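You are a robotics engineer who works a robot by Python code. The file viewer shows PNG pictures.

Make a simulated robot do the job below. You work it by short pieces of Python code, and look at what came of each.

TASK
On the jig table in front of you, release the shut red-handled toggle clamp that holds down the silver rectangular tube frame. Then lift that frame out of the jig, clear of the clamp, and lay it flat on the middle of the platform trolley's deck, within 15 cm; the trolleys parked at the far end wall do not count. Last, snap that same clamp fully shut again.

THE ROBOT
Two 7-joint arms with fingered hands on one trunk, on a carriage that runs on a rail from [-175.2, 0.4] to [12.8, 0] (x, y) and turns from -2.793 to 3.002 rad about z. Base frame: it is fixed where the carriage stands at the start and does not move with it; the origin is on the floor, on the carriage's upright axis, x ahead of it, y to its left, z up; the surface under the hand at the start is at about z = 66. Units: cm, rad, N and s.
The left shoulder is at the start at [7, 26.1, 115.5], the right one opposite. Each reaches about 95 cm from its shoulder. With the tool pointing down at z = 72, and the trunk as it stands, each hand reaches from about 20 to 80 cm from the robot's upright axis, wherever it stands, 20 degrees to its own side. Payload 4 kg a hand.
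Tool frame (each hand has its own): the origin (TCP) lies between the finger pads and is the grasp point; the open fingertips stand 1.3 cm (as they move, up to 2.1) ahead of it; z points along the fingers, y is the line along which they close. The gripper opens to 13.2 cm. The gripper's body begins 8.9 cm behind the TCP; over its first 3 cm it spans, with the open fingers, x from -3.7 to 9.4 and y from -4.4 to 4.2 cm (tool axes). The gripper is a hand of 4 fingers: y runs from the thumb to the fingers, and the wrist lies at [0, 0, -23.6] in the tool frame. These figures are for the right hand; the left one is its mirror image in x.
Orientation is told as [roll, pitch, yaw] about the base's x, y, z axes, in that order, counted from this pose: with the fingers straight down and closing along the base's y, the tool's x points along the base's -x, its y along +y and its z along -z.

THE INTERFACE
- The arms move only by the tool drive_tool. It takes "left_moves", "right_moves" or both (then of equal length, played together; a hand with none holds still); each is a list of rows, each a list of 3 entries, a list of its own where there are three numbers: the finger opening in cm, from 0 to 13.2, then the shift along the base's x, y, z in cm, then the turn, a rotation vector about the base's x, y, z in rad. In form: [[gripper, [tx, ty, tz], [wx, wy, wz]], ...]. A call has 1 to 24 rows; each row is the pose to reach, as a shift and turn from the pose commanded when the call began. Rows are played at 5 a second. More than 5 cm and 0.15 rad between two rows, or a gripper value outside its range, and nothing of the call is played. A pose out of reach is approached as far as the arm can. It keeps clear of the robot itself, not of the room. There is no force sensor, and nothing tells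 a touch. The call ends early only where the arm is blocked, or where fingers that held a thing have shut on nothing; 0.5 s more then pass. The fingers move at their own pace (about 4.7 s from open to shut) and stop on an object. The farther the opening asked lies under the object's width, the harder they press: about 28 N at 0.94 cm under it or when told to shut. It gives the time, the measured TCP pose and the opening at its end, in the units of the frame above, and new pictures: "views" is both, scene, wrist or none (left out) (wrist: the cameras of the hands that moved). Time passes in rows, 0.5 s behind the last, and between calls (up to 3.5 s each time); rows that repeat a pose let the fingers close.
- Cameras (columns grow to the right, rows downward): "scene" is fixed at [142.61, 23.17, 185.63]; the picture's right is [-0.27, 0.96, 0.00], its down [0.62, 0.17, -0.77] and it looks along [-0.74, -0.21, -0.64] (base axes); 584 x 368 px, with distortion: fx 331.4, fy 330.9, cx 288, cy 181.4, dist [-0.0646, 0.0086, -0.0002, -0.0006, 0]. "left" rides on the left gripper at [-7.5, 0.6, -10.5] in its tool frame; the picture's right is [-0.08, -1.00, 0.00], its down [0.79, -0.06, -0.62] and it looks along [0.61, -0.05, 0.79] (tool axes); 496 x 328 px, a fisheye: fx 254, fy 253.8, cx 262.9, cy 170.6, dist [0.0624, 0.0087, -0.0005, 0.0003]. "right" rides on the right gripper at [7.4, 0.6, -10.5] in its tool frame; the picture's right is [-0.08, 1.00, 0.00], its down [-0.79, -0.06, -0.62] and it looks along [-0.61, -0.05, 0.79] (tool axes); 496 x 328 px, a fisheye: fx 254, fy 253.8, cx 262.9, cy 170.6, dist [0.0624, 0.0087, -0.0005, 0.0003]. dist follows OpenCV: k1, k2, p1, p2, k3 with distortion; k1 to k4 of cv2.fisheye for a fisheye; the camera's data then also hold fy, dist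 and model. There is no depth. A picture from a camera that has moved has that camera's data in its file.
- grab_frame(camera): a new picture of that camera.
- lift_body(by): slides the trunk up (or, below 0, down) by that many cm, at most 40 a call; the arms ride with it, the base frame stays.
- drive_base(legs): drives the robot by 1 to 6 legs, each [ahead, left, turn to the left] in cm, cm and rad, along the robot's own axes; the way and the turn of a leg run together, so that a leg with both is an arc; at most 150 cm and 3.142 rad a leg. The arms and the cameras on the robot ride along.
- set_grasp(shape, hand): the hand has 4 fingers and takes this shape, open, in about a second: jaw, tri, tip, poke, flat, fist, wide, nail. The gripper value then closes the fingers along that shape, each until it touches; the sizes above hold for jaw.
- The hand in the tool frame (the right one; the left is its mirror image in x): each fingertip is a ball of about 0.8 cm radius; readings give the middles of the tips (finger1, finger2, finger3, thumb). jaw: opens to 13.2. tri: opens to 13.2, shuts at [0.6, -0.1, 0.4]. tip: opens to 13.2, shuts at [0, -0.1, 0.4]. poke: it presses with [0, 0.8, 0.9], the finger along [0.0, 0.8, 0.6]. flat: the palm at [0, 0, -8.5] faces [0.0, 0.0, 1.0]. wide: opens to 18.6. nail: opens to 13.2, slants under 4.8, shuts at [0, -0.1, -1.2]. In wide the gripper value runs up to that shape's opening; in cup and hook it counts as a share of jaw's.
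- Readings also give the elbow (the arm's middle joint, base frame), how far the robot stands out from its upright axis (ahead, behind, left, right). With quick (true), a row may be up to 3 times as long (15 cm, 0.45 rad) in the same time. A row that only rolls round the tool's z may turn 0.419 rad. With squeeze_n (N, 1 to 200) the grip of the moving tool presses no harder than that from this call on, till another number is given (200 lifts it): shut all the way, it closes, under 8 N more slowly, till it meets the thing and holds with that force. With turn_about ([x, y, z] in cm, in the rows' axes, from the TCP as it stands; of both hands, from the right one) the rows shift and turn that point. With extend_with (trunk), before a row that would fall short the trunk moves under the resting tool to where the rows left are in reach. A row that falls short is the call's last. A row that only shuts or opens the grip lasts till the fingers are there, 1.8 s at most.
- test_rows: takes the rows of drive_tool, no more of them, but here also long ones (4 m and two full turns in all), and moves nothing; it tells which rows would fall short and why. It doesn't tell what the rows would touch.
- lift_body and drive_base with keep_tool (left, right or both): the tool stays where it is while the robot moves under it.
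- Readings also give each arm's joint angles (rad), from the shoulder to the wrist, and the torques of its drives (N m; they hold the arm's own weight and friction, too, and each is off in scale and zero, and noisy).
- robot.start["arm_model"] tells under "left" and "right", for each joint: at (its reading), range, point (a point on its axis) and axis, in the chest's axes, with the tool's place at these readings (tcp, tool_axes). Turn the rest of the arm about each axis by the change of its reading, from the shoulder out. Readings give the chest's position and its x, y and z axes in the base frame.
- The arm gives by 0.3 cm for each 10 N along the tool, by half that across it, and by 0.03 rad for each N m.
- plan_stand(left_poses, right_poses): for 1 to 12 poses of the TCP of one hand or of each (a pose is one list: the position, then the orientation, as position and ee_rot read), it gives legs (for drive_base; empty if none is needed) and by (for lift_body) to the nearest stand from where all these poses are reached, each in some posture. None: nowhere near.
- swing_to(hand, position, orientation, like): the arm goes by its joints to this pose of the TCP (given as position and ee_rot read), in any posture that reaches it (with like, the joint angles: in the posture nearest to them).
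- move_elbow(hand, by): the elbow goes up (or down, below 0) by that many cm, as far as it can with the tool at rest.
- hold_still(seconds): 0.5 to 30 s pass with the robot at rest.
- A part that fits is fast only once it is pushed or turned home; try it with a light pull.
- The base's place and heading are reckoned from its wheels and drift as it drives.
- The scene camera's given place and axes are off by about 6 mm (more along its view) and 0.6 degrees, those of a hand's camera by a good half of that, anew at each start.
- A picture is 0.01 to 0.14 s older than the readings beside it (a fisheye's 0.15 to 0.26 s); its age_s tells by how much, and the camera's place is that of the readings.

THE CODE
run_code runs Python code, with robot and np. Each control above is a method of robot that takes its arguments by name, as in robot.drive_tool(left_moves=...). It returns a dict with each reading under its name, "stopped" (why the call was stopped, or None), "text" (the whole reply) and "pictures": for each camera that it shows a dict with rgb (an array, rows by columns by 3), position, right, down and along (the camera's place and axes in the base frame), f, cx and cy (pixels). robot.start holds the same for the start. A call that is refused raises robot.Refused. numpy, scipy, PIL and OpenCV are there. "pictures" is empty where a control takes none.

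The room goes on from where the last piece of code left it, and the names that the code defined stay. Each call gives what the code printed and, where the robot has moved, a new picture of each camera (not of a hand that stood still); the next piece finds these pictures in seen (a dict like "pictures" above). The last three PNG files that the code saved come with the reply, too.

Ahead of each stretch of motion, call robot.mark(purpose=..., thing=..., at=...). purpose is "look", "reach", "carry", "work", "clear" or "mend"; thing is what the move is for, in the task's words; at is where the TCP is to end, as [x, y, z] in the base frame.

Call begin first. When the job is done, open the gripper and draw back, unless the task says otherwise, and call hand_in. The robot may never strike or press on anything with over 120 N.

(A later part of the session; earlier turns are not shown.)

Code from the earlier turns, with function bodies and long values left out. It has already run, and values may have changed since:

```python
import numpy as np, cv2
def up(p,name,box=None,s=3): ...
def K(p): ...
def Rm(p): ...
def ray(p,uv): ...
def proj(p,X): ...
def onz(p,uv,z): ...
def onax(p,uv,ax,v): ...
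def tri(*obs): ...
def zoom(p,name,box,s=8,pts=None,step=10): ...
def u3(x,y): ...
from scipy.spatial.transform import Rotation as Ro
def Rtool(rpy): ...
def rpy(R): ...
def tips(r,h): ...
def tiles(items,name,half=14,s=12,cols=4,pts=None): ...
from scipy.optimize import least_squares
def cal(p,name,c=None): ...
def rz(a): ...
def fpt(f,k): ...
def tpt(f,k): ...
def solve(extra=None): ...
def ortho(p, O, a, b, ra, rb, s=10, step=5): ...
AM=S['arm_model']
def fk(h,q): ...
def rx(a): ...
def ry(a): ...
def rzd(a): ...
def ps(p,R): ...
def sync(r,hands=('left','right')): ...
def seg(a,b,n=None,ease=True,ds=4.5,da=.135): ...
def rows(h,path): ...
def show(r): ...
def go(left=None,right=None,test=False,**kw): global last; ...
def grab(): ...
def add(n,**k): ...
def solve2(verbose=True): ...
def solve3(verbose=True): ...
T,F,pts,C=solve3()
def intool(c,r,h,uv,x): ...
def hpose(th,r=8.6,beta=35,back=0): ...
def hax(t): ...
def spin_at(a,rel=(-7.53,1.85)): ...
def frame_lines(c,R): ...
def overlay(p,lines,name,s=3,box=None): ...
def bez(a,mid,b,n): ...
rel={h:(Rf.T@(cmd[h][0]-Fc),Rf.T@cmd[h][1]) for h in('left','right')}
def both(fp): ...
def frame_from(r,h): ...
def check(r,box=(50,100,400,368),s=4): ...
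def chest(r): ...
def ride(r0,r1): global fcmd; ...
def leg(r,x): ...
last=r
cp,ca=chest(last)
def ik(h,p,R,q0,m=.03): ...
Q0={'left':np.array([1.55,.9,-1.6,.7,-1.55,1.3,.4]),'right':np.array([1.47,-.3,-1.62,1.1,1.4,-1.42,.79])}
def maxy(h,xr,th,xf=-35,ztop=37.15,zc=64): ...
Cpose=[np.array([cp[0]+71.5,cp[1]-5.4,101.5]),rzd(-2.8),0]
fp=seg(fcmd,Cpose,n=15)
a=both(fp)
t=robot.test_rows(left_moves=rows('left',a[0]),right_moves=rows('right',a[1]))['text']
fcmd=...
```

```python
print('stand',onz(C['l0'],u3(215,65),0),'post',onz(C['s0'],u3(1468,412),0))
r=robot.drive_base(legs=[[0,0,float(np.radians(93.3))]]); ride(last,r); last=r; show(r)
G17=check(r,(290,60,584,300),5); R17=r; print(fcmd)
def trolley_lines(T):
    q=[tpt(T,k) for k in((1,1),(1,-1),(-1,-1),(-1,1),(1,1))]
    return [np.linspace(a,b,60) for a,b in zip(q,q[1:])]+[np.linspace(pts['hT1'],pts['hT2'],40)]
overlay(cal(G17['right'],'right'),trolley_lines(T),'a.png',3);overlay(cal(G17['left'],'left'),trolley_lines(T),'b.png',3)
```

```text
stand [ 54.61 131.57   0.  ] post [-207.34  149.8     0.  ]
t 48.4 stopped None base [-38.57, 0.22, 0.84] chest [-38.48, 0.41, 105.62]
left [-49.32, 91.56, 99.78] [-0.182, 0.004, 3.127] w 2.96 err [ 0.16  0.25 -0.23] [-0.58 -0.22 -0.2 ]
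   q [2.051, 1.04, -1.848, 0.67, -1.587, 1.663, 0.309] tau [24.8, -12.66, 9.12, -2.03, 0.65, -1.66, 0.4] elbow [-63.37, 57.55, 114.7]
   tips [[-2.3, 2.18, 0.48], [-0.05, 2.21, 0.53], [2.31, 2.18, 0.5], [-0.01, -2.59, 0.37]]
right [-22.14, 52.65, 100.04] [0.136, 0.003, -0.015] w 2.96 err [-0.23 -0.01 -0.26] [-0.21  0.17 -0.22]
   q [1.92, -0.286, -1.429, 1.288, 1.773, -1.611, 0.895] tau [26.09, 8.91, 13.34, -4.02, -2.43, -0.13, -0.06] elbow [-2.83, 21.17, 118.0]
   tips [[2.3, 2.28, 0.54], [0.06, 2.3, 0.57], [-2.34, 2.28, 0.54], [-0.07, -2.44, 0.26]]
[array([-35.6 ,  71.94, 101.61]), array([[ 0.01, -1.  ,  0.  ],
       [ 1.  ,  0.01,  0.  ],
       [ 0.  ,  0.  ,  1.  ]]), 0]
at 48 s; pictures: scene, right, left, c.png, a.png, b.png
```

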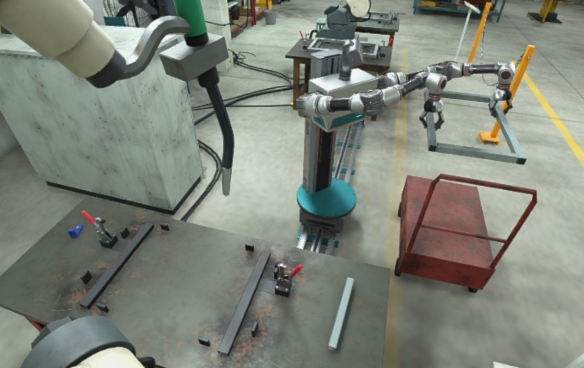

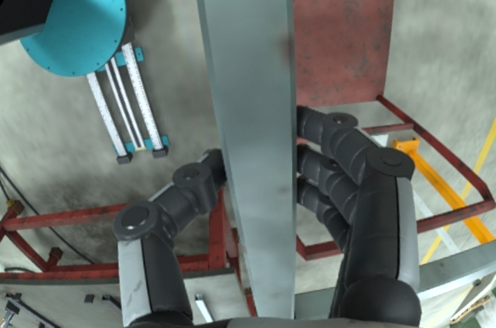

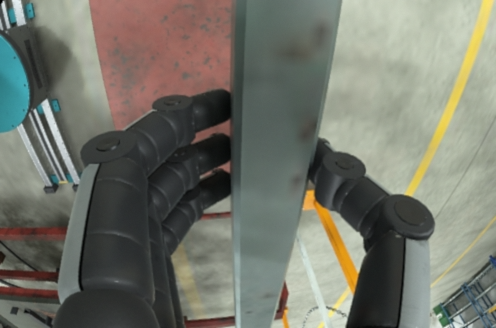

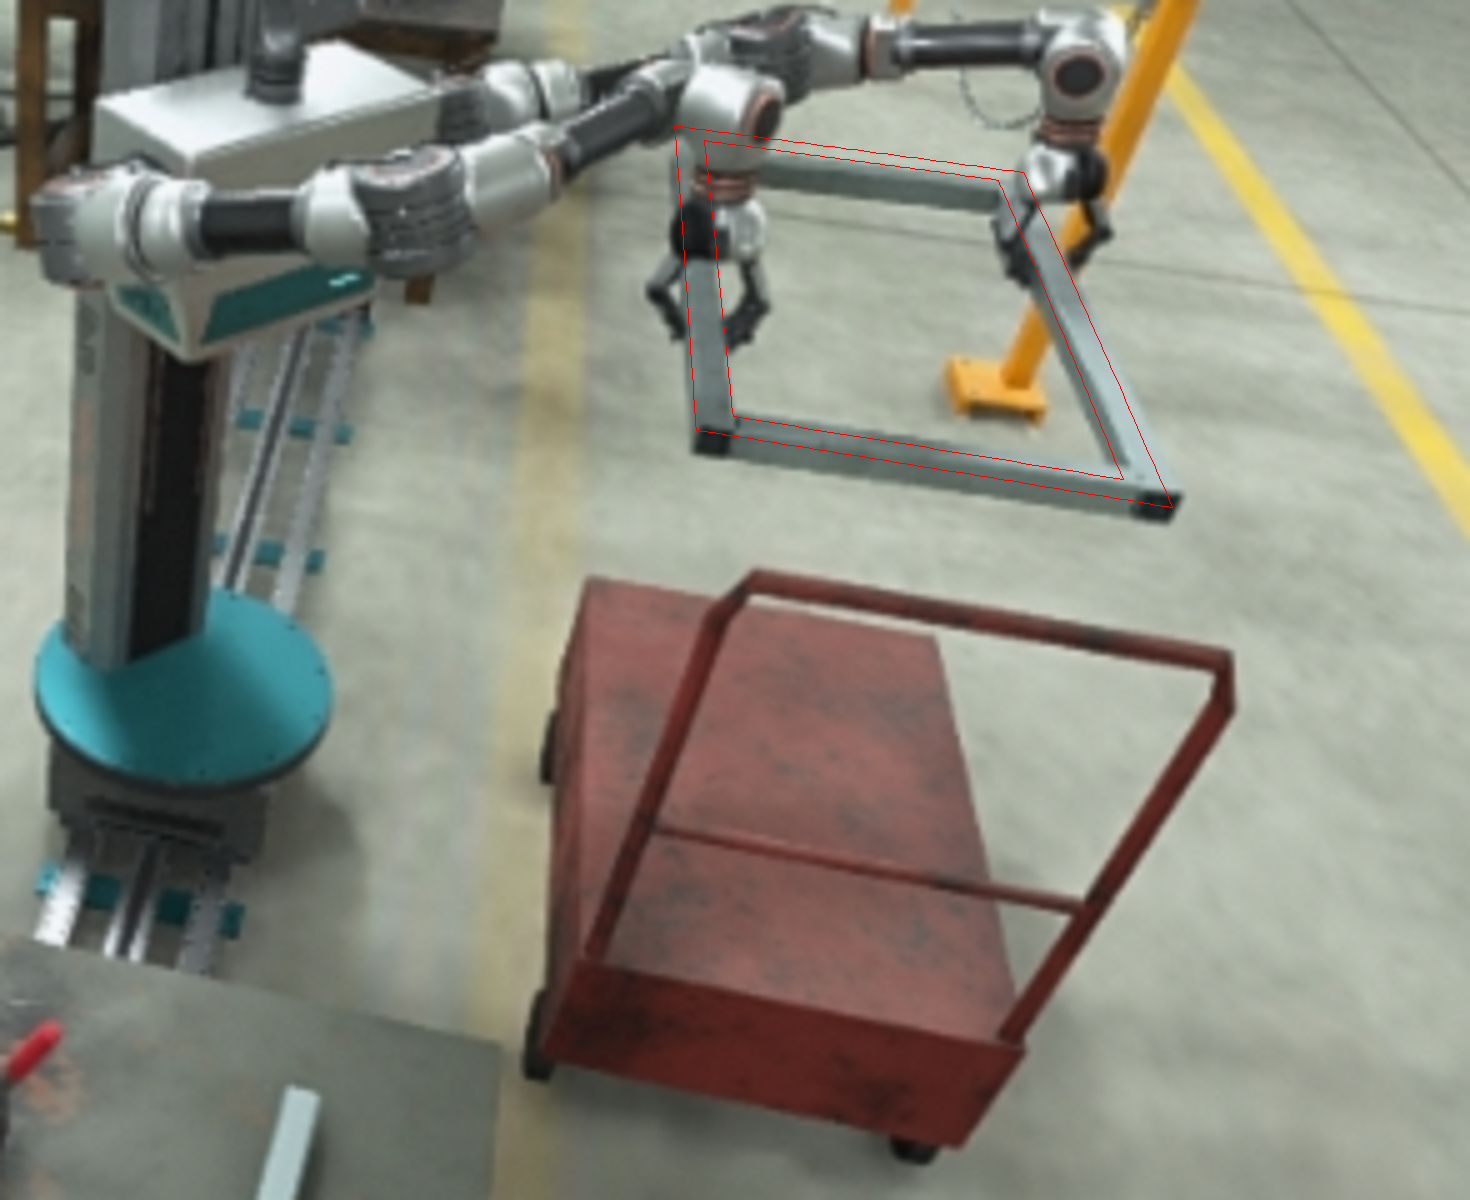

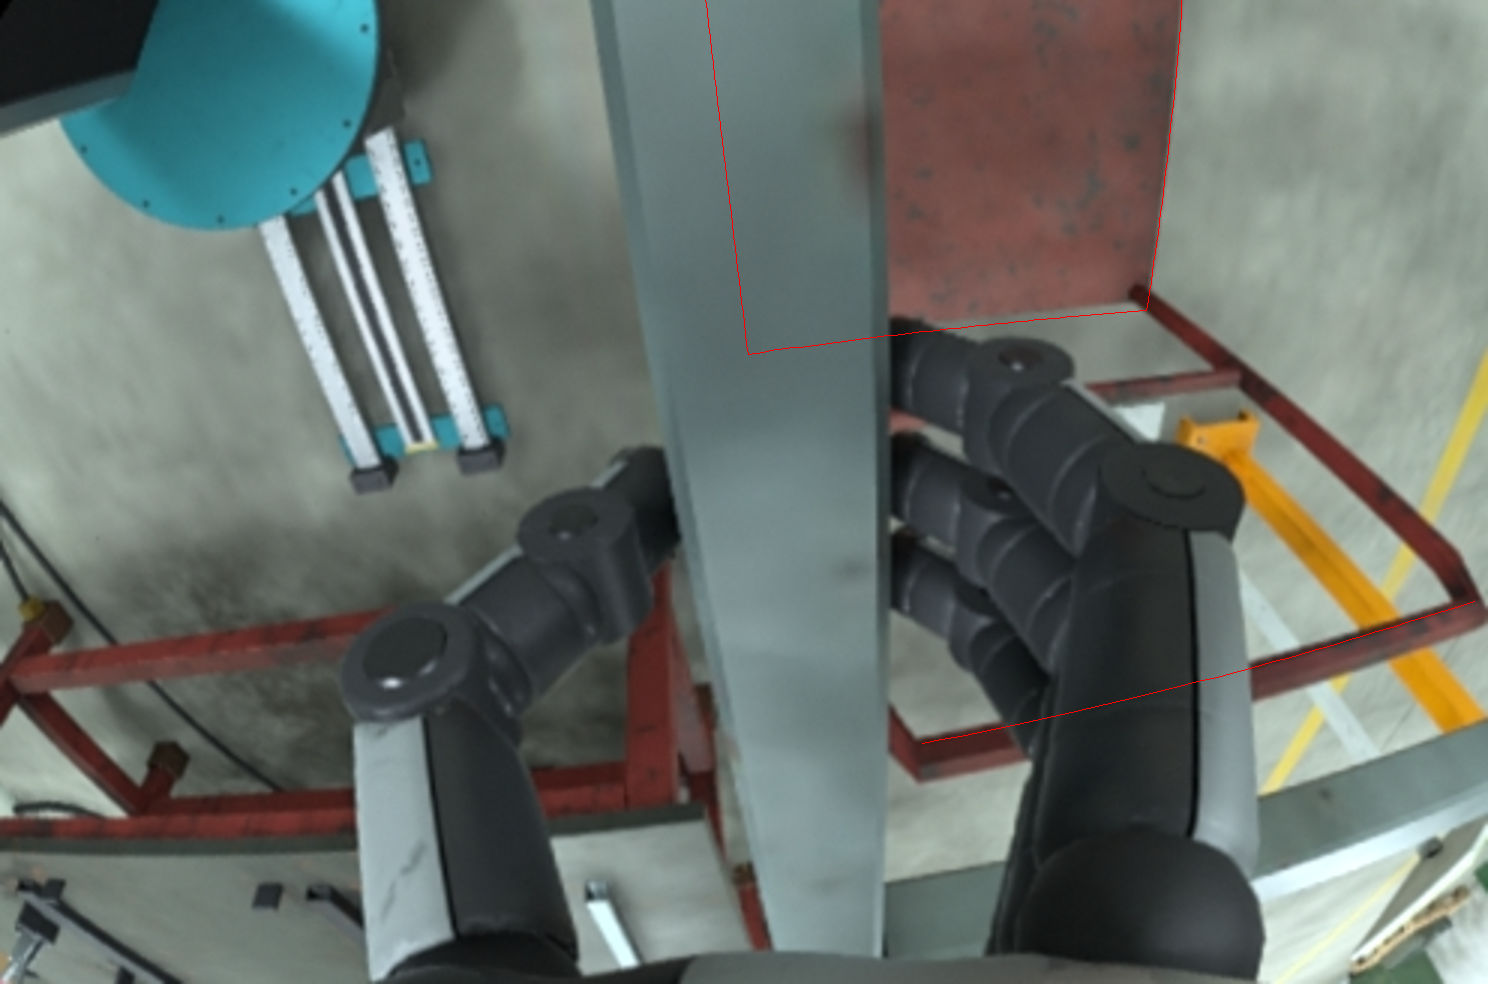

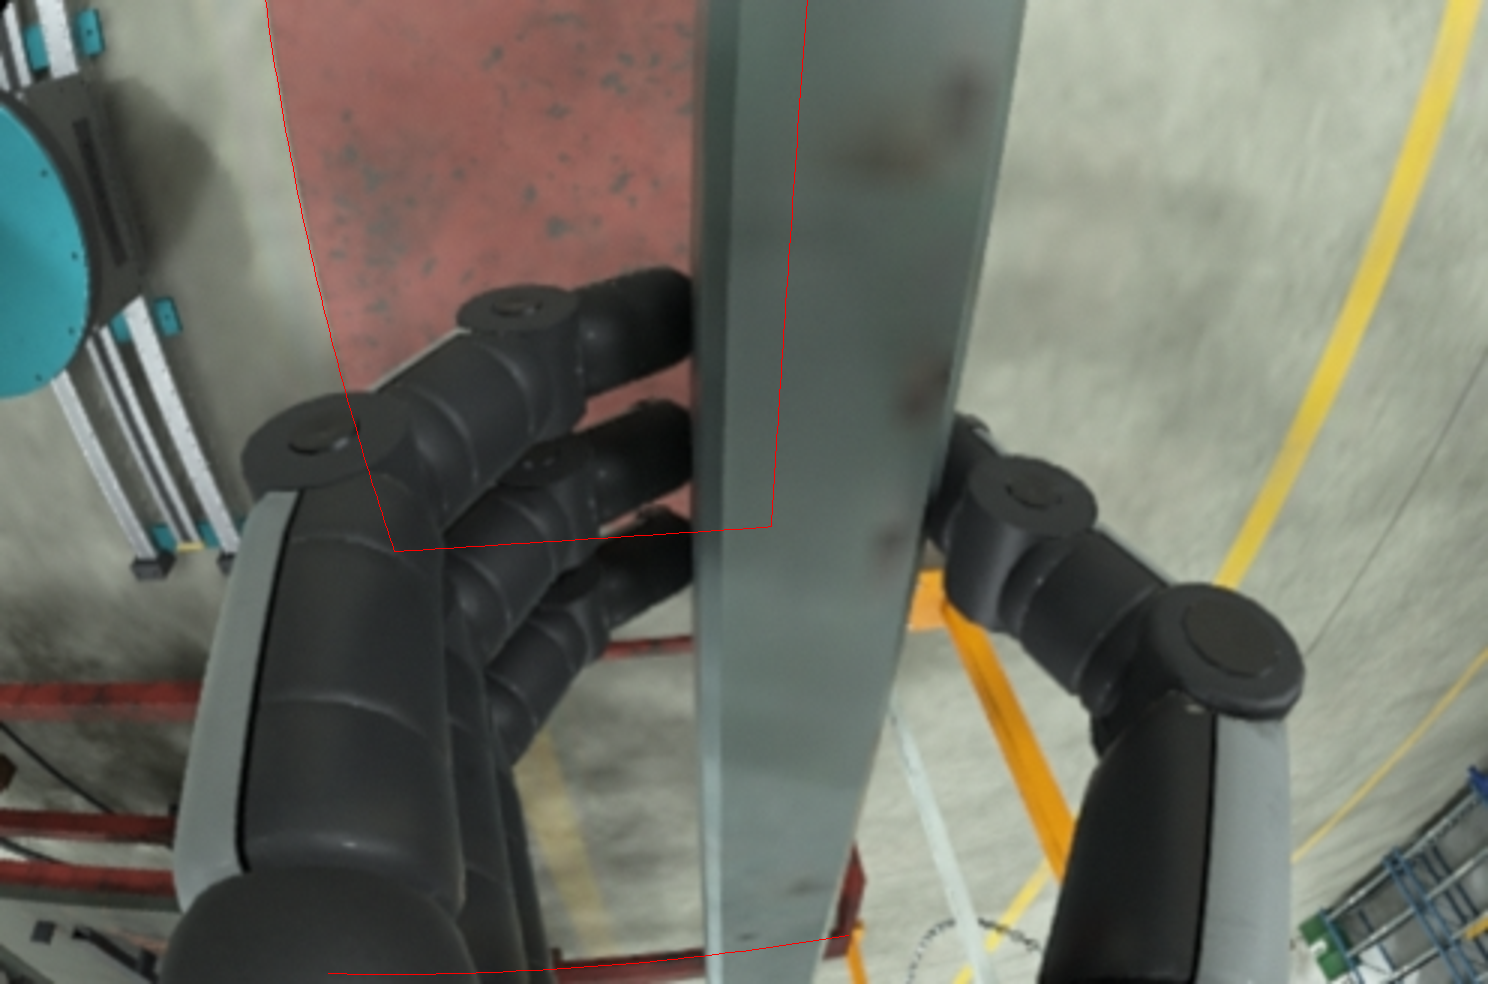

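```python
rr=cal(G17['right'],'right'); ll=cal(G17['left'],'left'); s0=C['s0']; l0=C['l0']
print('deck ++',tri((s0,(494.7,269.3)),(rr,u3(1147,300))))
print('foot +',tri((s0,(491.3,267)),(rr,u3(1136,291))))
print('cross +',tri((s0,(507.5,241.5)),(rr,u3(1243,375))))
print('bend +',tri((s0,(534.3,200.5)),(rr,u3(1448,558))))
print('hT2',tri((s0,(534,192)),(rr,u3(1478,612)),(l0,(33.5,237.5))))
print('hT1',tri((s0,(440.5,175.7)),(rr,u3(917,762)),(l0,(156,259))))
s=cal(G17['scene'],'scene')
zoom(s,'a.png',(405,70,545,175),10)
print('corner ++',onax(s,(526.3,158),0,1.0),'corner +-',onax(s,(428.3,144.6),0,.7))
for z in(32,33,34,35):
    print(z,[onz(s0,uv,z)[:2] for uv in((405.3,251),(494.7,269.3),(476.6,186.8),(407,174.8))],[onz(l0,uv,z)[:2] for uv in((206.3,139.3),(214.5,245.3))],onz(ll,u3(270,10),z)[:2],onz(ll,u3(347,385),z)[:2],onz(rr,u3(1179,5),z)[:2])
```

```text
deck ++ (array([  6.35, 104.95,  32.76]), [0.0, 0.0])
foot + (array([  5.08, 103.3 ,  32.63]), [0.07, 0.07])
cross + (array([  5.14, 103.22,  54.78]), [0.11, 0.11])
bend + (array([  5.06, 103.46,  83.86]), [0.02, 0.02])
hT2 (array([  5.07, 101.15,  88.93]), [0.23, 0.4, 0.27])
hT1 (array([ 5.12, 59.06, 89.04]), [0.15, 0.05, 0.12])
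corner ++ [  1.    92.68 103.26] corner +- [  0.7   50.35 102.09]
32 [array([ 5.58, 55.5 ]), array([  5.68, 105.36]), array([-69.14, 105.81]), array([-69.35,  55.78])] [array([ 6.  , 55.16]), array([-69.23,  55.78])] [-56.96  54.93] [-16.57  54.79] [-28.8  105.48]
33 [array([ 6.47, 55.28]), array([  6.56, 104.83]), array([-67.77, 105.27]), array([-67.97,  55.56])] [array([ 6.62, 54.95]), array([-67.78,  55.56])] [-56.95  55.37] [-17.08  55.23] [-28.81 104.81]
34 [array([ 7.35, 55.07]), array([  7.45, 104.29]), array([-66.39, 104.73]), array([-66.6 ,  55.35])] [array([ 7.23, 54.73]), array([-66.33,  55.34])] [-56.95  55.81] [-17.6   55.67] [-28.83 104.13]
35 [array([ 8.24, 54.86]), array([  8.34, 103.75]), array([-65.02, 104.19]), array([-65.22,  55.13])] [array([ 7.85, 54.52]), array([-64.87,  55.11])] [-56.94  56.25] [-18.11  56.11] [-28.85 103.46]
at 48 s; pictures: a.png
```

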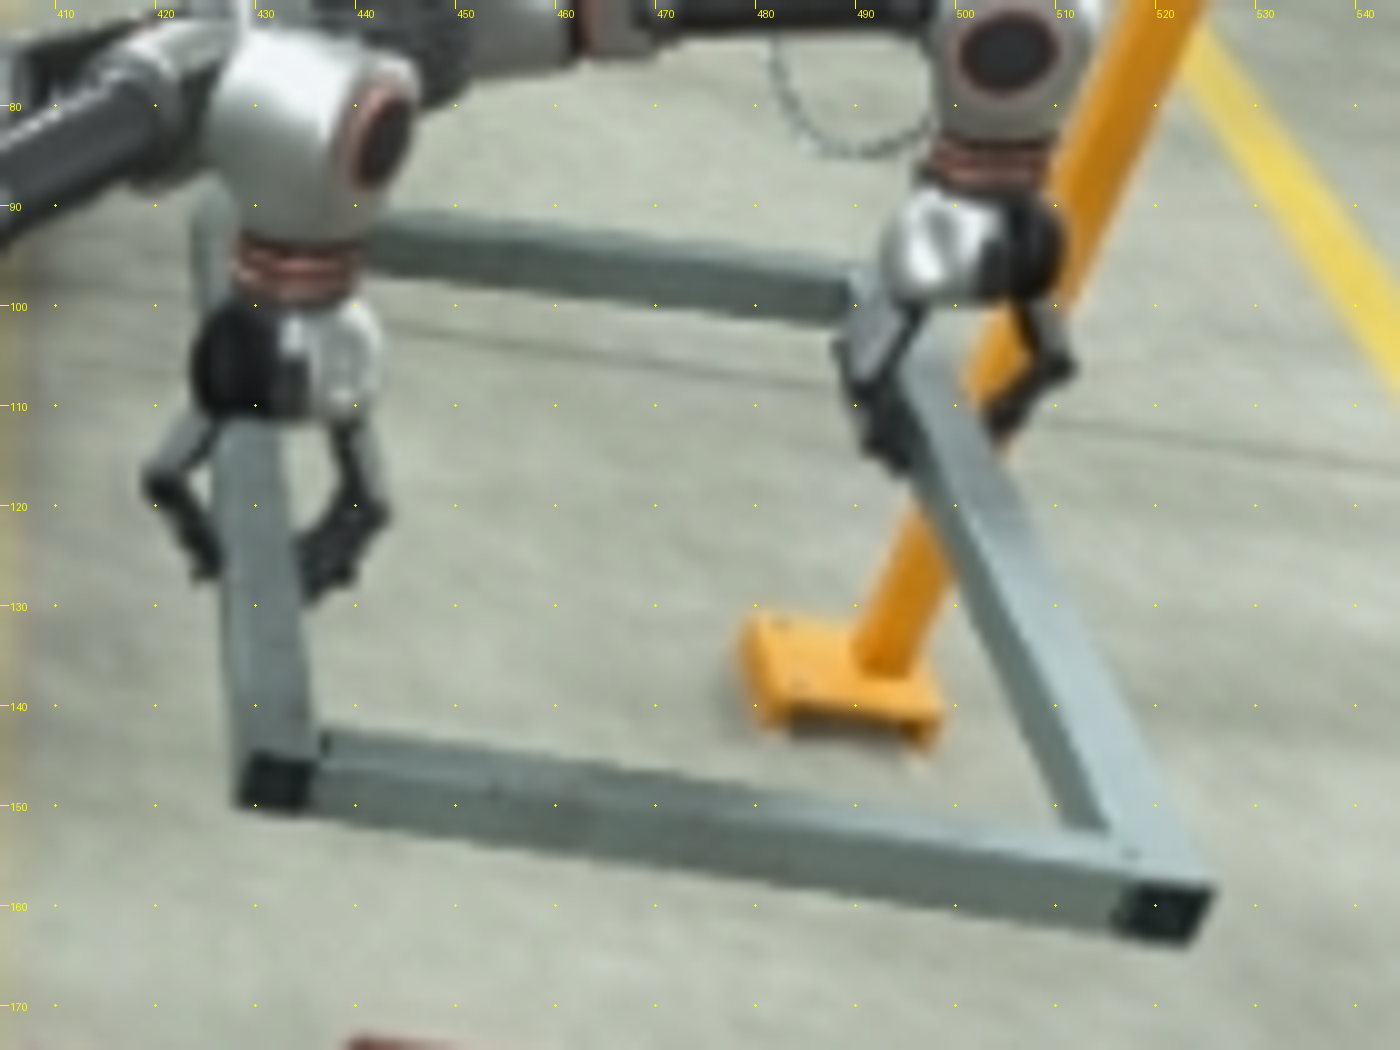

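```python
T=np.array([-30.95,80.2,32.8,-0.005,74.5,49.7]); pts['hT1']=np.array([5.1,59.06,89]); pts['hT2']=np.array([5.1,101.15,89])
r=robot.lift_body(by=-40); ride(last,r); last=r; show(r)
G18=check(r,(290,60,584,300),5); R18=r; print(fcmd)
overlay(cal(G18['right'],'right'),trolley_lines(T),'a.png',3);overlay(cal(G18['left'],'left'),trolley_lines(T),'b.png',3)
for yy in(76.3,76.8,77.3,77.8):
    print(yy); a=both(seg(fcmd,[np.array([-34.6,yy,36.3]),rzd(89.7),0],n=8)); print(robot.test_rows(left_moves=rows('left',a[0]),right_moves=rows('right',a[1]))['text'].split('left fingertips')[0])
```

```text
t 53.5 stopped None base [-38.58, 0.22, 0.842] chest [-38.6, 0.38, 65.4]
left [-49.52, 91.14, 59.81] [-0.183, 0.009, 3.128] w 2.96 err [ 0.12 -0.13  0.02] [-0.52 -0.51 -0.17]
   q [2.042, 1.042, -1.82, 0.668, -1.604, 1.672, 0.309] tau [24.54, -13.74, 9.5, -1.0, 1.6, -1.26, 0.37] elbow [-63.13, 57.73, 74.49]
   tips [[-2.3, 2.18, 0.48], [-0.05, 2.21, 0.53], [2.31, 2.18, 0.5], [-0.01, -2.59, 0.37]]
right [-22.17, 52.47, 60.15] [0.136, 0.003, -0.015] w 2.96 err [-0.12 -0.17  0.07] [-0.21  0.17 -0.24]
   q [1.916, -0.288, -1.421, 1.286, 1.768, -1.618, 0.895] tau [25.82, 7.92, 13.95, -4.41, -2.69, 0.78, -0.08] elbow [-2.72, 21.48, 77.49]
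   tips [[2.3, 2.28, 0.54], [0.06, 2.3, 0.57], [-2.34, 2.28, 0.54], [-0.07, -2.44, 0.26]]
[array([-35.75,  71.91,  61.39]), array([[ 0.01, -1.  ,  0.  ],
       [ 1.  ,  0.01,  0.  ],
       [ 0.  ,  0.  ,  1.  ]]), 0]
76.3
every row is in reach

76.8
every row is in reach

77.3
every row is in reach

77.8
every row is in reach
at 54 s; pictures: scene, right, left, c.png, a.png, b.png
```

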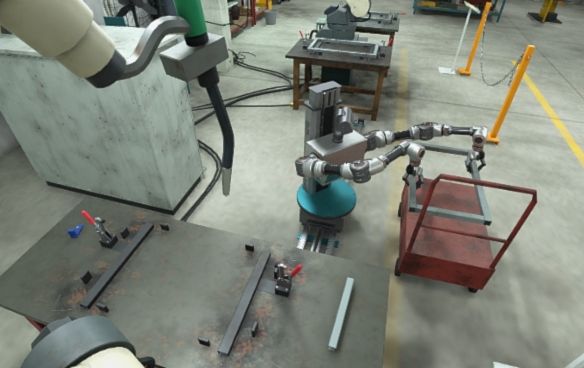

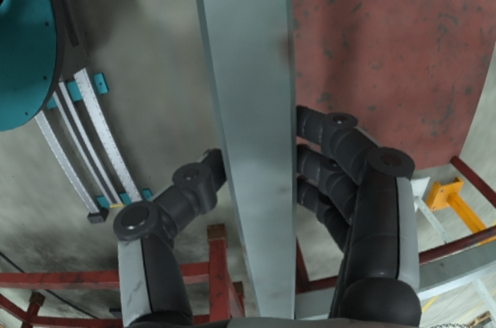

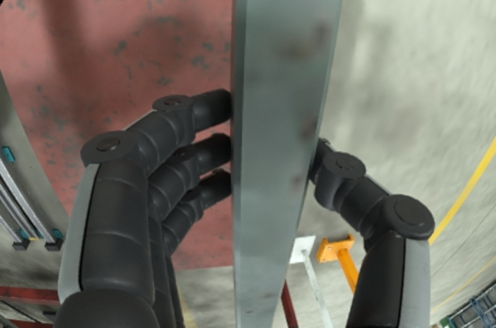

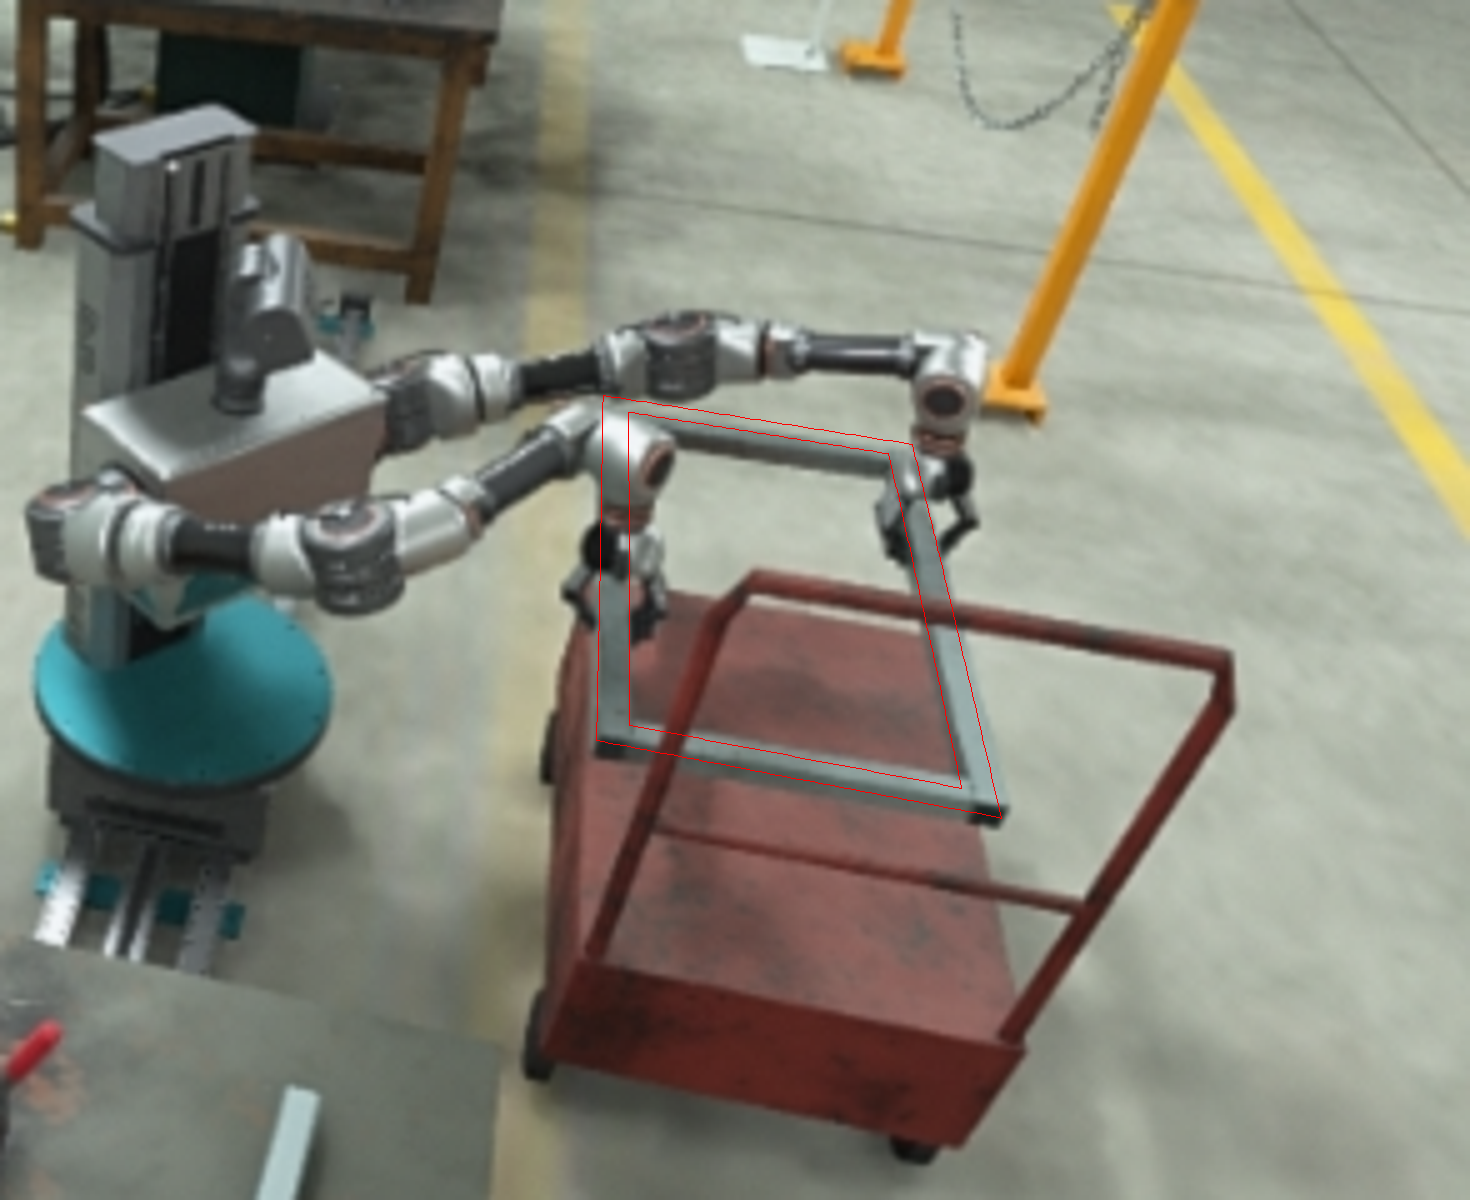

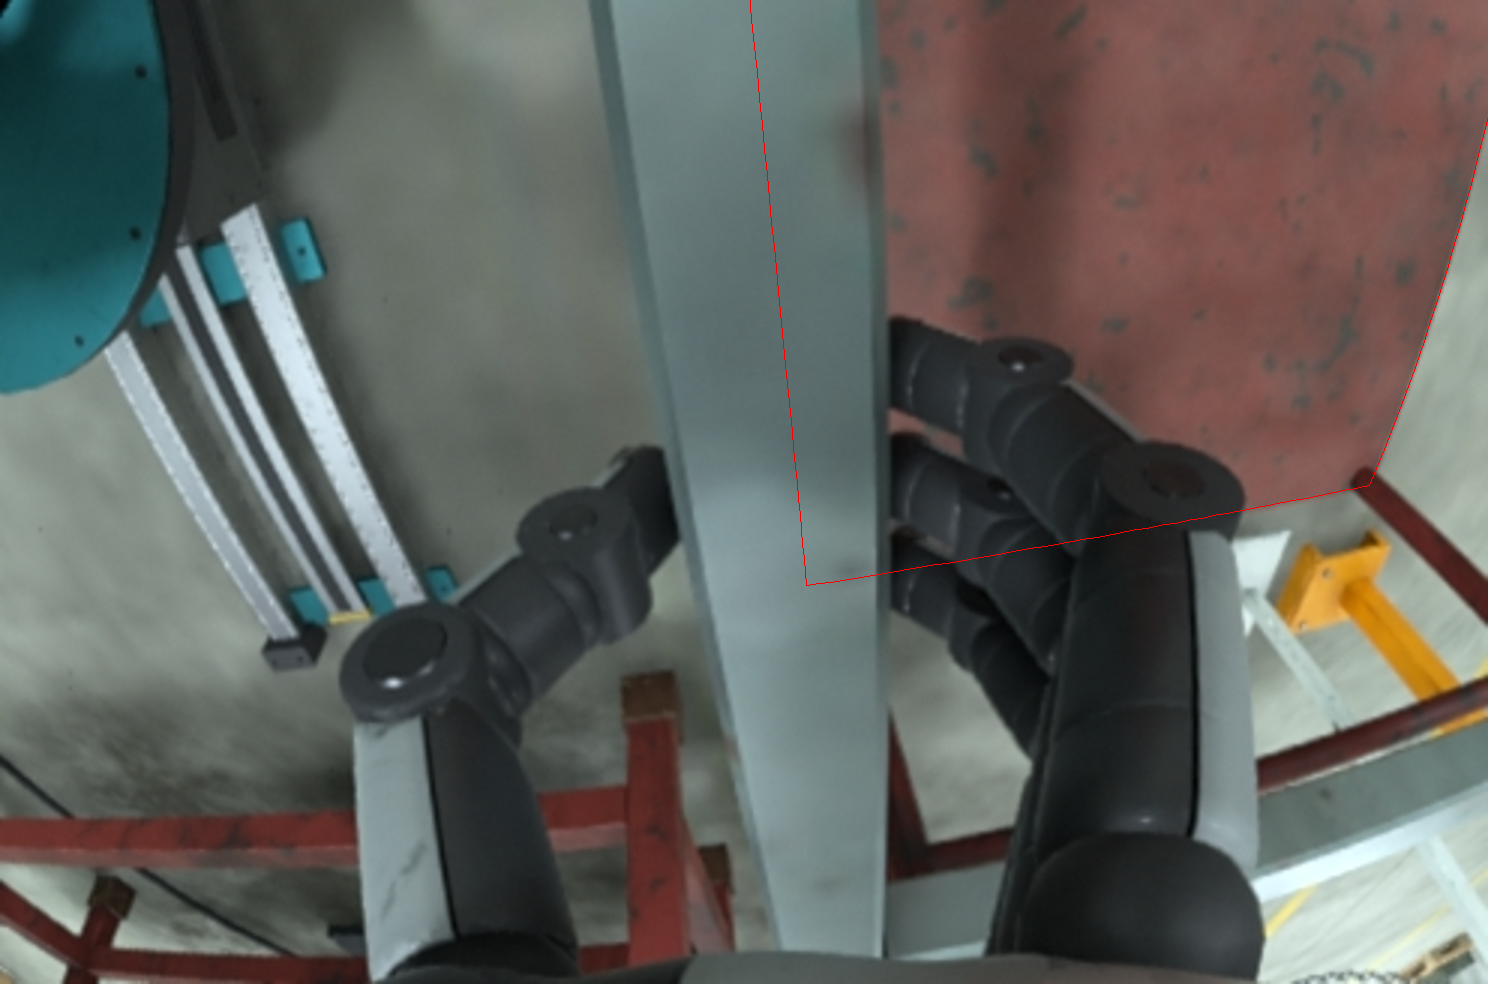

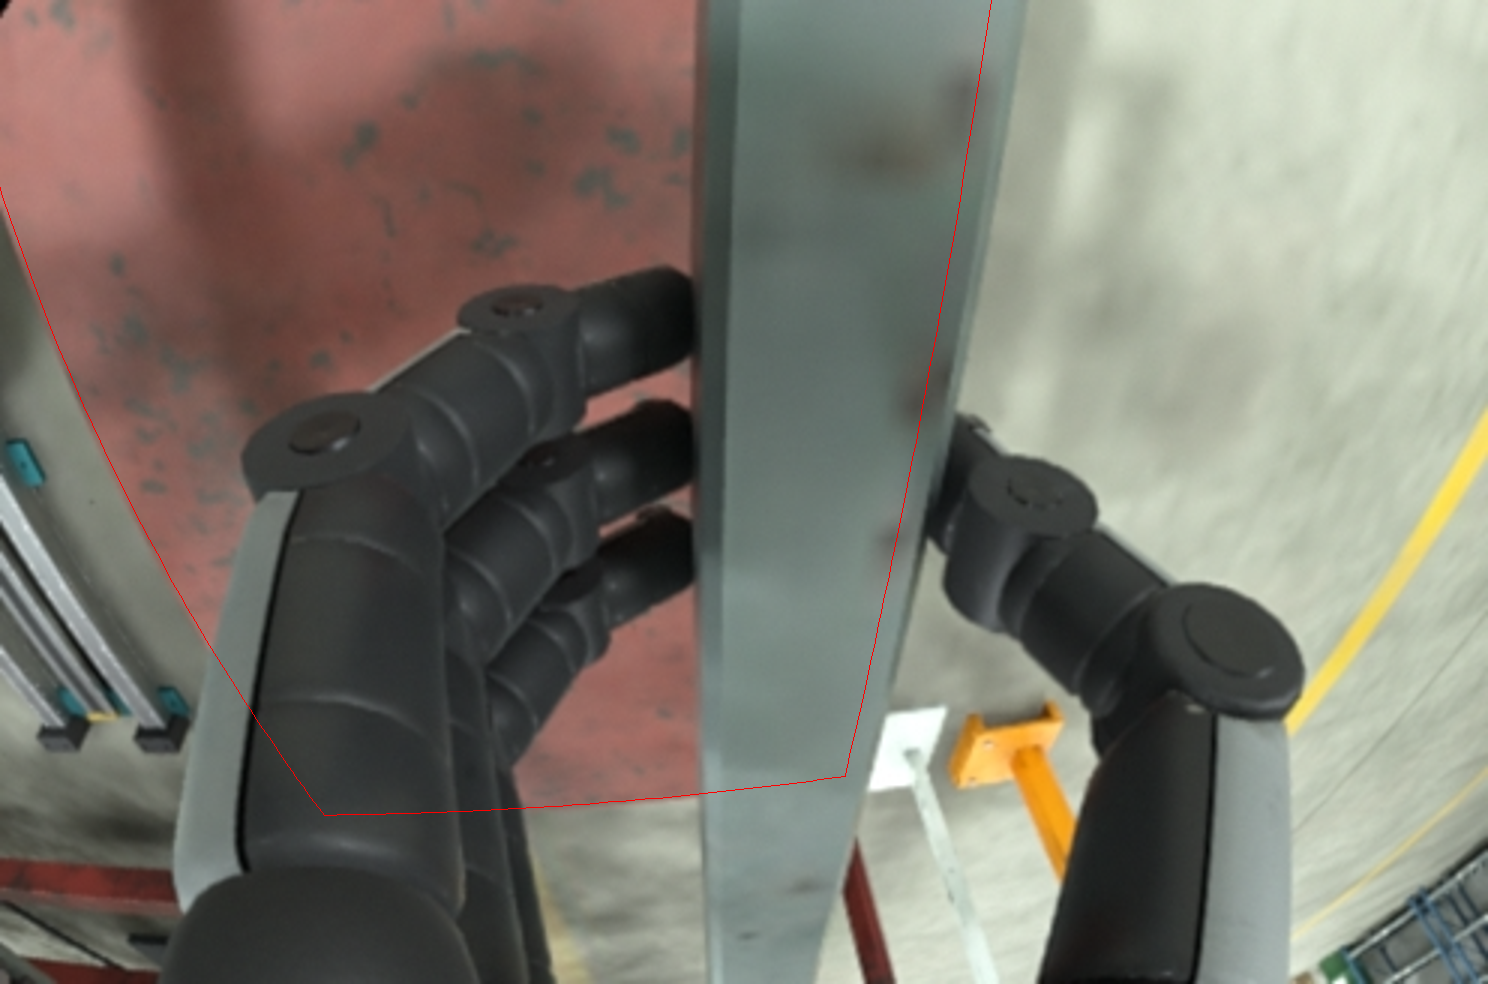

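```python
Rw=rzd(89.7)
fp=seg(fcmd,[np.array([-34.7,77.0,39.5]),Rw,0],n=9)+[[np.array([-34.7,77.0,z]),Rw,0] for z in(38.4,37.5,36.9,36.4)]
robot.mark(purpose="carry",thing="silver rectangular tube frame",at=[float(v) for v in both(fp)[0][-1][0]])
r=go(*both(fp),views='both'); fcmd=fp[-1]
G19=check(r,(290,100,584,310),5); R19=r
overlay(cal(G19['right'],'right'),trolley_lines(T),'a.png',3);overlay(cal(G19['left'],'left'),trolley_lines(T),'b.png',3)
```

```text
t 57.3 stopped None base [-38.57, 0.22, 0.842] chest [-38.59, 0.38, 65.37]
left [-48.42, 96.07, 34.96] [-0.176, 0.003, 3.131] w 2.96 err [ 0.28 -0.22  0.16] [-0.92 -0.16 -0.31]
   q [1.48, 0.911, -1.749, 0.347, -1.375, 1.255, 0.15] tau [27.15, 2.03, 5.14, -3.7, 1.22, -1.57, 0.35] elbow [-57.28, 59.74, 62.56]
   tips [[-2.3, 2.18, 0.48], [-0.05, 2.21, 0.53], [2.31, 2.18, 0.5], [-0.01, -2.59, 0.37]]
right [-20.65, 57.56, 35.35] [0.132, 0.005, -0.012] w 2.94 err [ 0.25 -0.24  0.26] [-0.43  0.29 -0.39]
   q [1.531, -0.391, -1.751, 1.101, 1.517, -1.307, 0.794] tau [29.6, -0.35, 13.05, -2.42, -2.7, 0.32, -0.07] elbow [-5.11, 24.0, 63.48]
   tips [[2.36, 2.25, 0.62], [0.06, 2.3, 0.57], [-2.34, 2.28, 0.54], [-0.07, -2.44, 0.26]]
at 57 s; pictures: scene, right, left, c.png, a.png, b.png
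```

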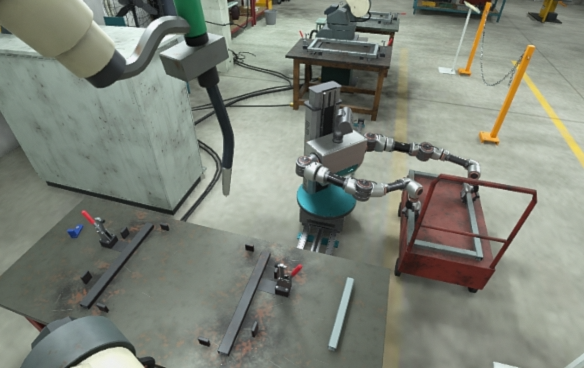

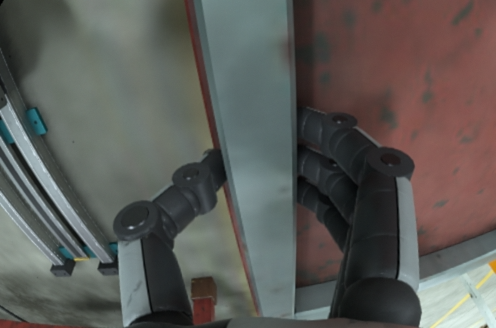

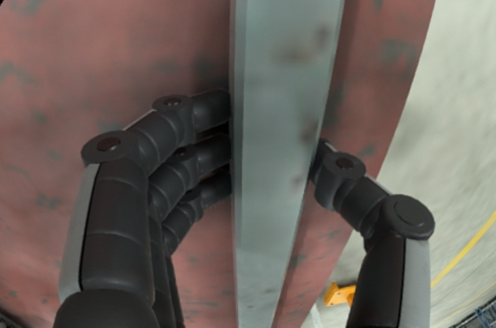

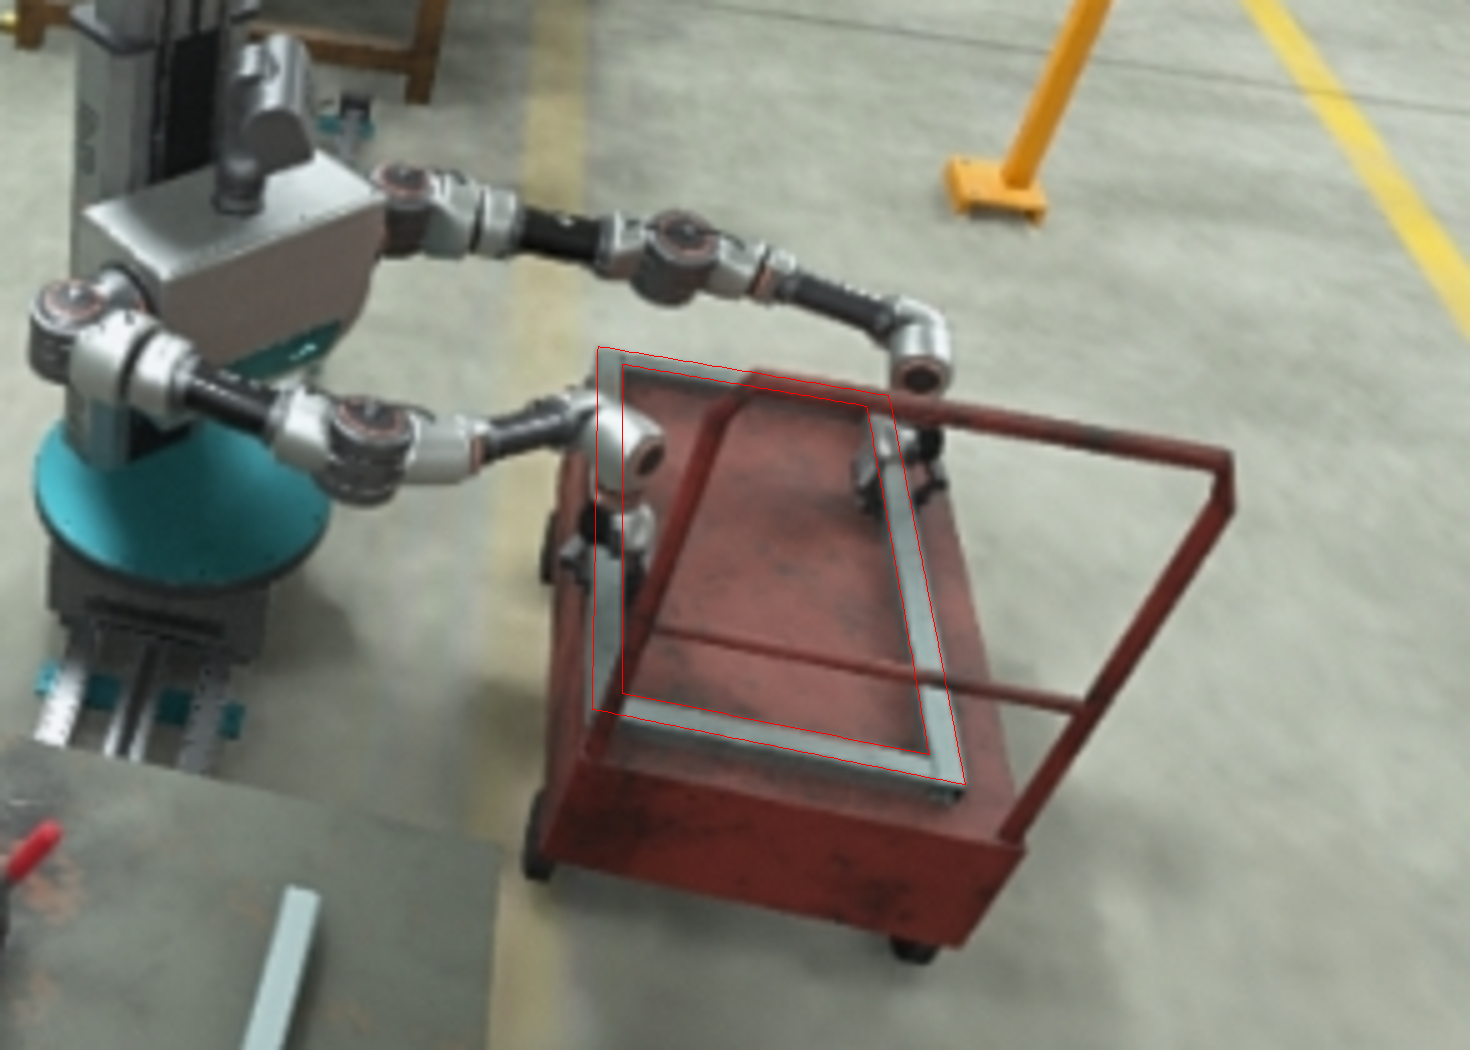

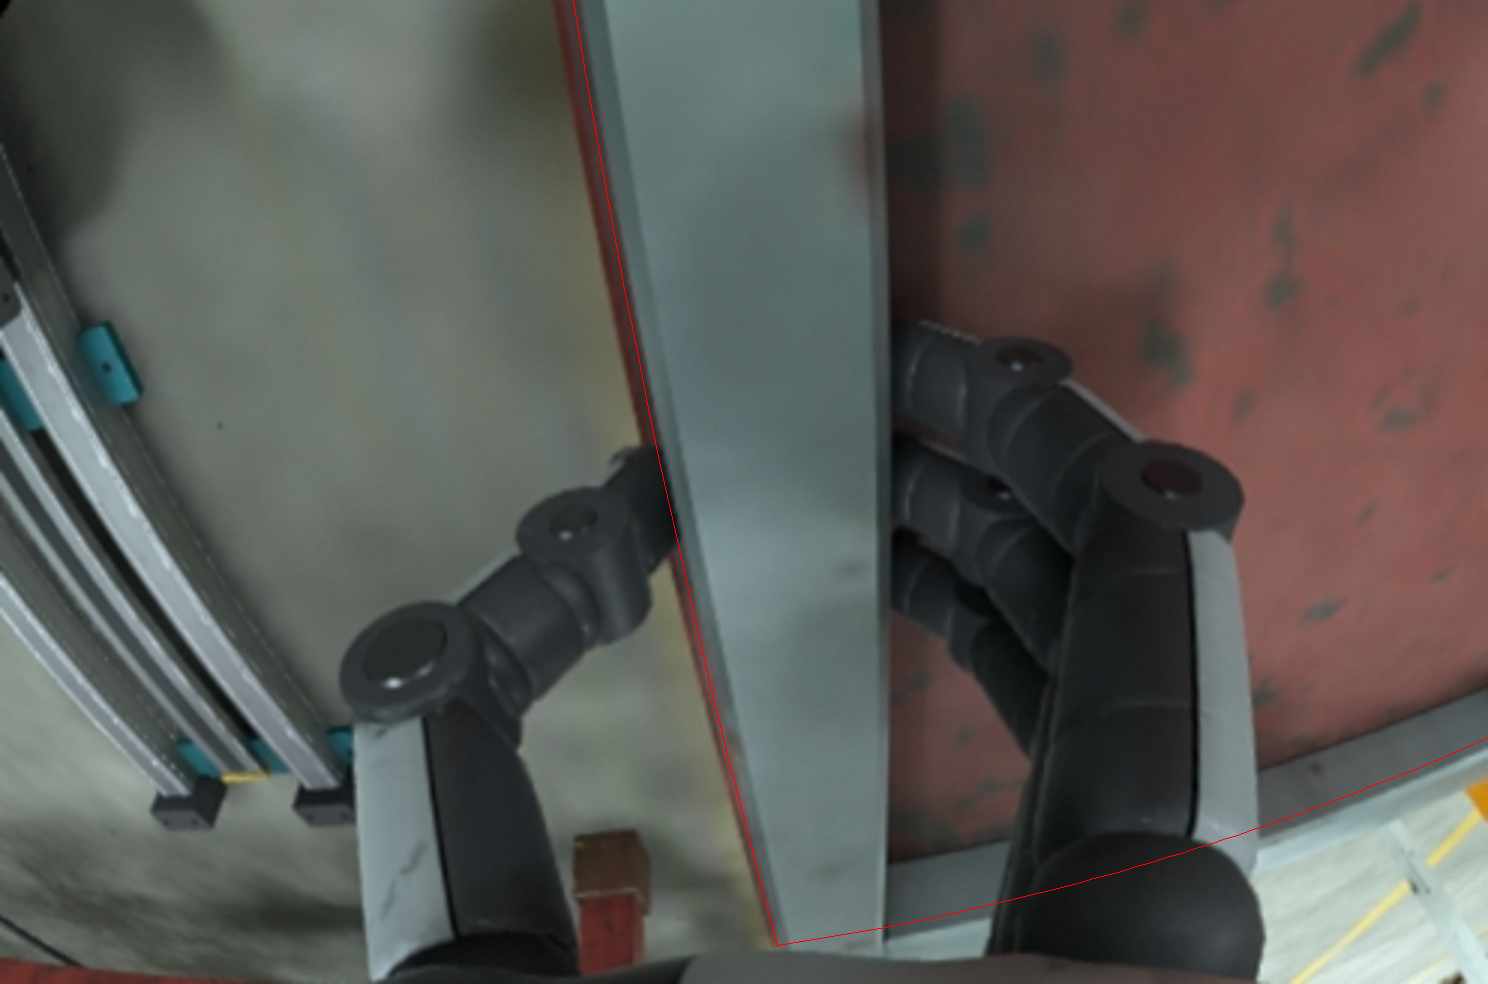

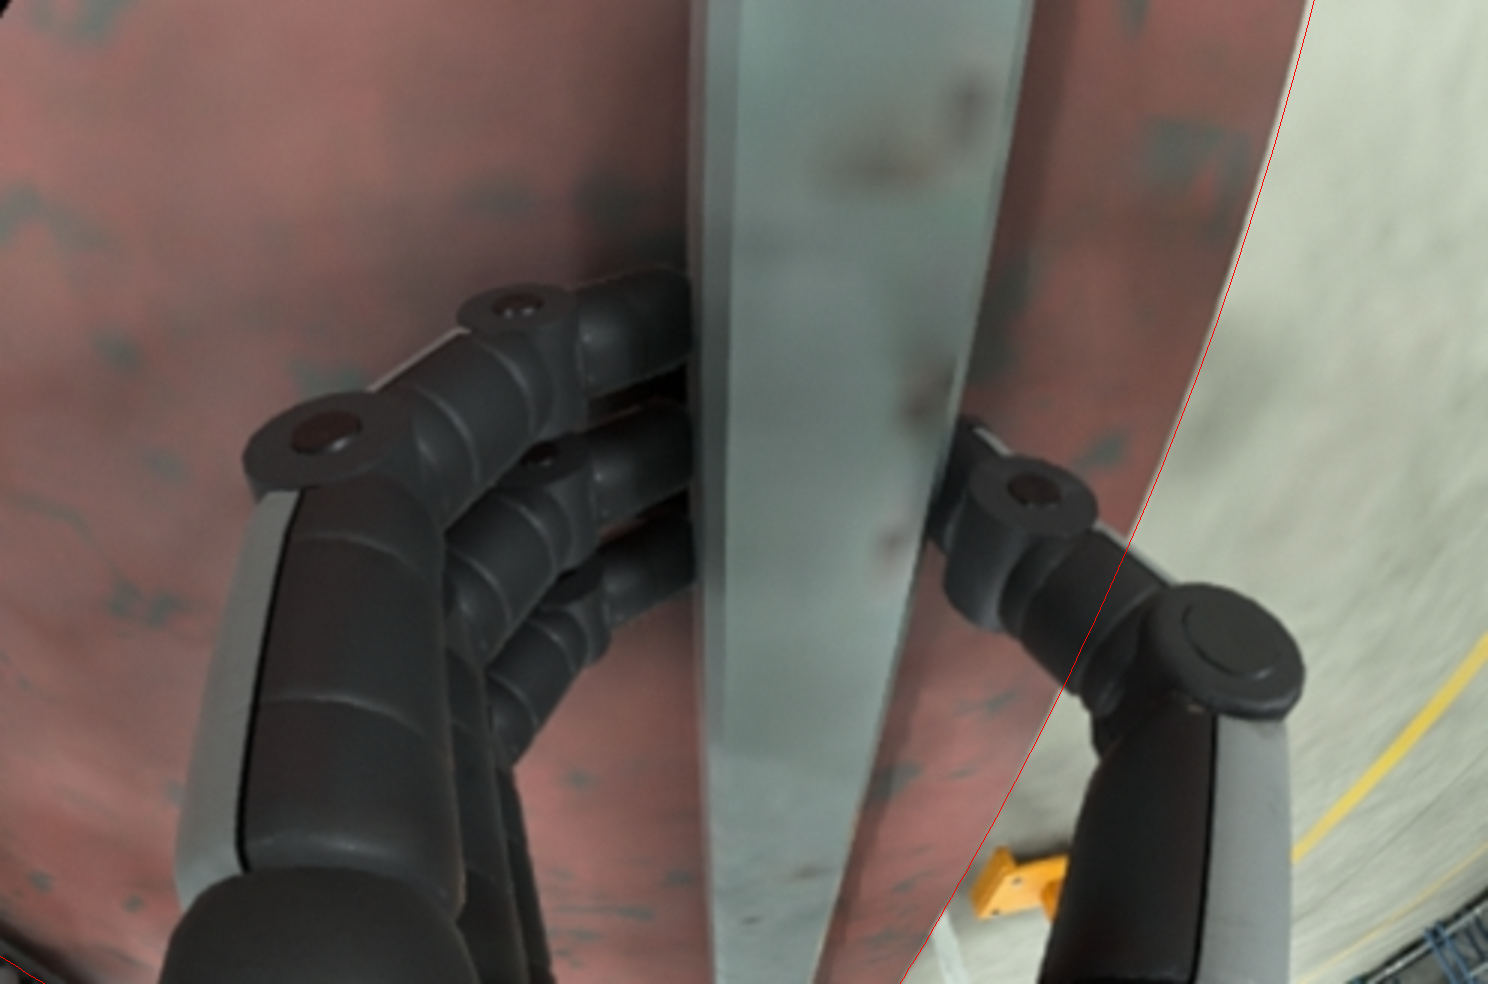

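```python
fp=[[np.array([-34.6,76.95,z]),Rw,0] for z in(36.1,35.85,35.7)]
r=go(*both(fp),views='both'); fcmd=fp[-1]
G20=check(r,(290,100,584,310),5); R20=r
```

```text
t 58.1 stopped None base [-38.58, 0.22, 0.842] chest [-38.56, 0.16, 65.4]
left [-48.42, 95.84, 34.83] [-0.179, 0.005, 3.133] w 2.98 err [ 0.18 -0.4   0.73] [-0.75 -0.28 -0.19]
   q [1.468, 0.904, -1.745, 0.333, -1.372, 1.25, 0.147] tau [19.78, -1.61, 4.24, -1.21, 1.54, -1.61, 0.4] elbow [-56.91, 59.89, 62.05]
   tips [[-2.3, 2.18, 0.48], [-0.05, 2.21, 0.53], [2.31, 2.18, 0.5], [-0.01, -2.55, 0.38]]
right [-20.67, 57.49, 35.16] [0.139, 0.001, -0.012] w 2.95 err [ 0.13 -0.26  0.77] [-0.04  0.06 -0.39]
   q [1.524, -0.393, -1.756, 1.1, 1.508, -1.304, 0.798] tau [23.22, -1.77, 10.43, -1.11, -1.62, 0.87, -0.04] elbow [-5.08, 23.9, 63.34]
   tips [[2.32, 2.39, 0.67], [0.06, 2.3, 0.57], [-2.34, 2.28, 0.54], [-0.07, -2.44, 0.26]]
at 58 s; pictures: scene, a.png, b.png, c.png
```

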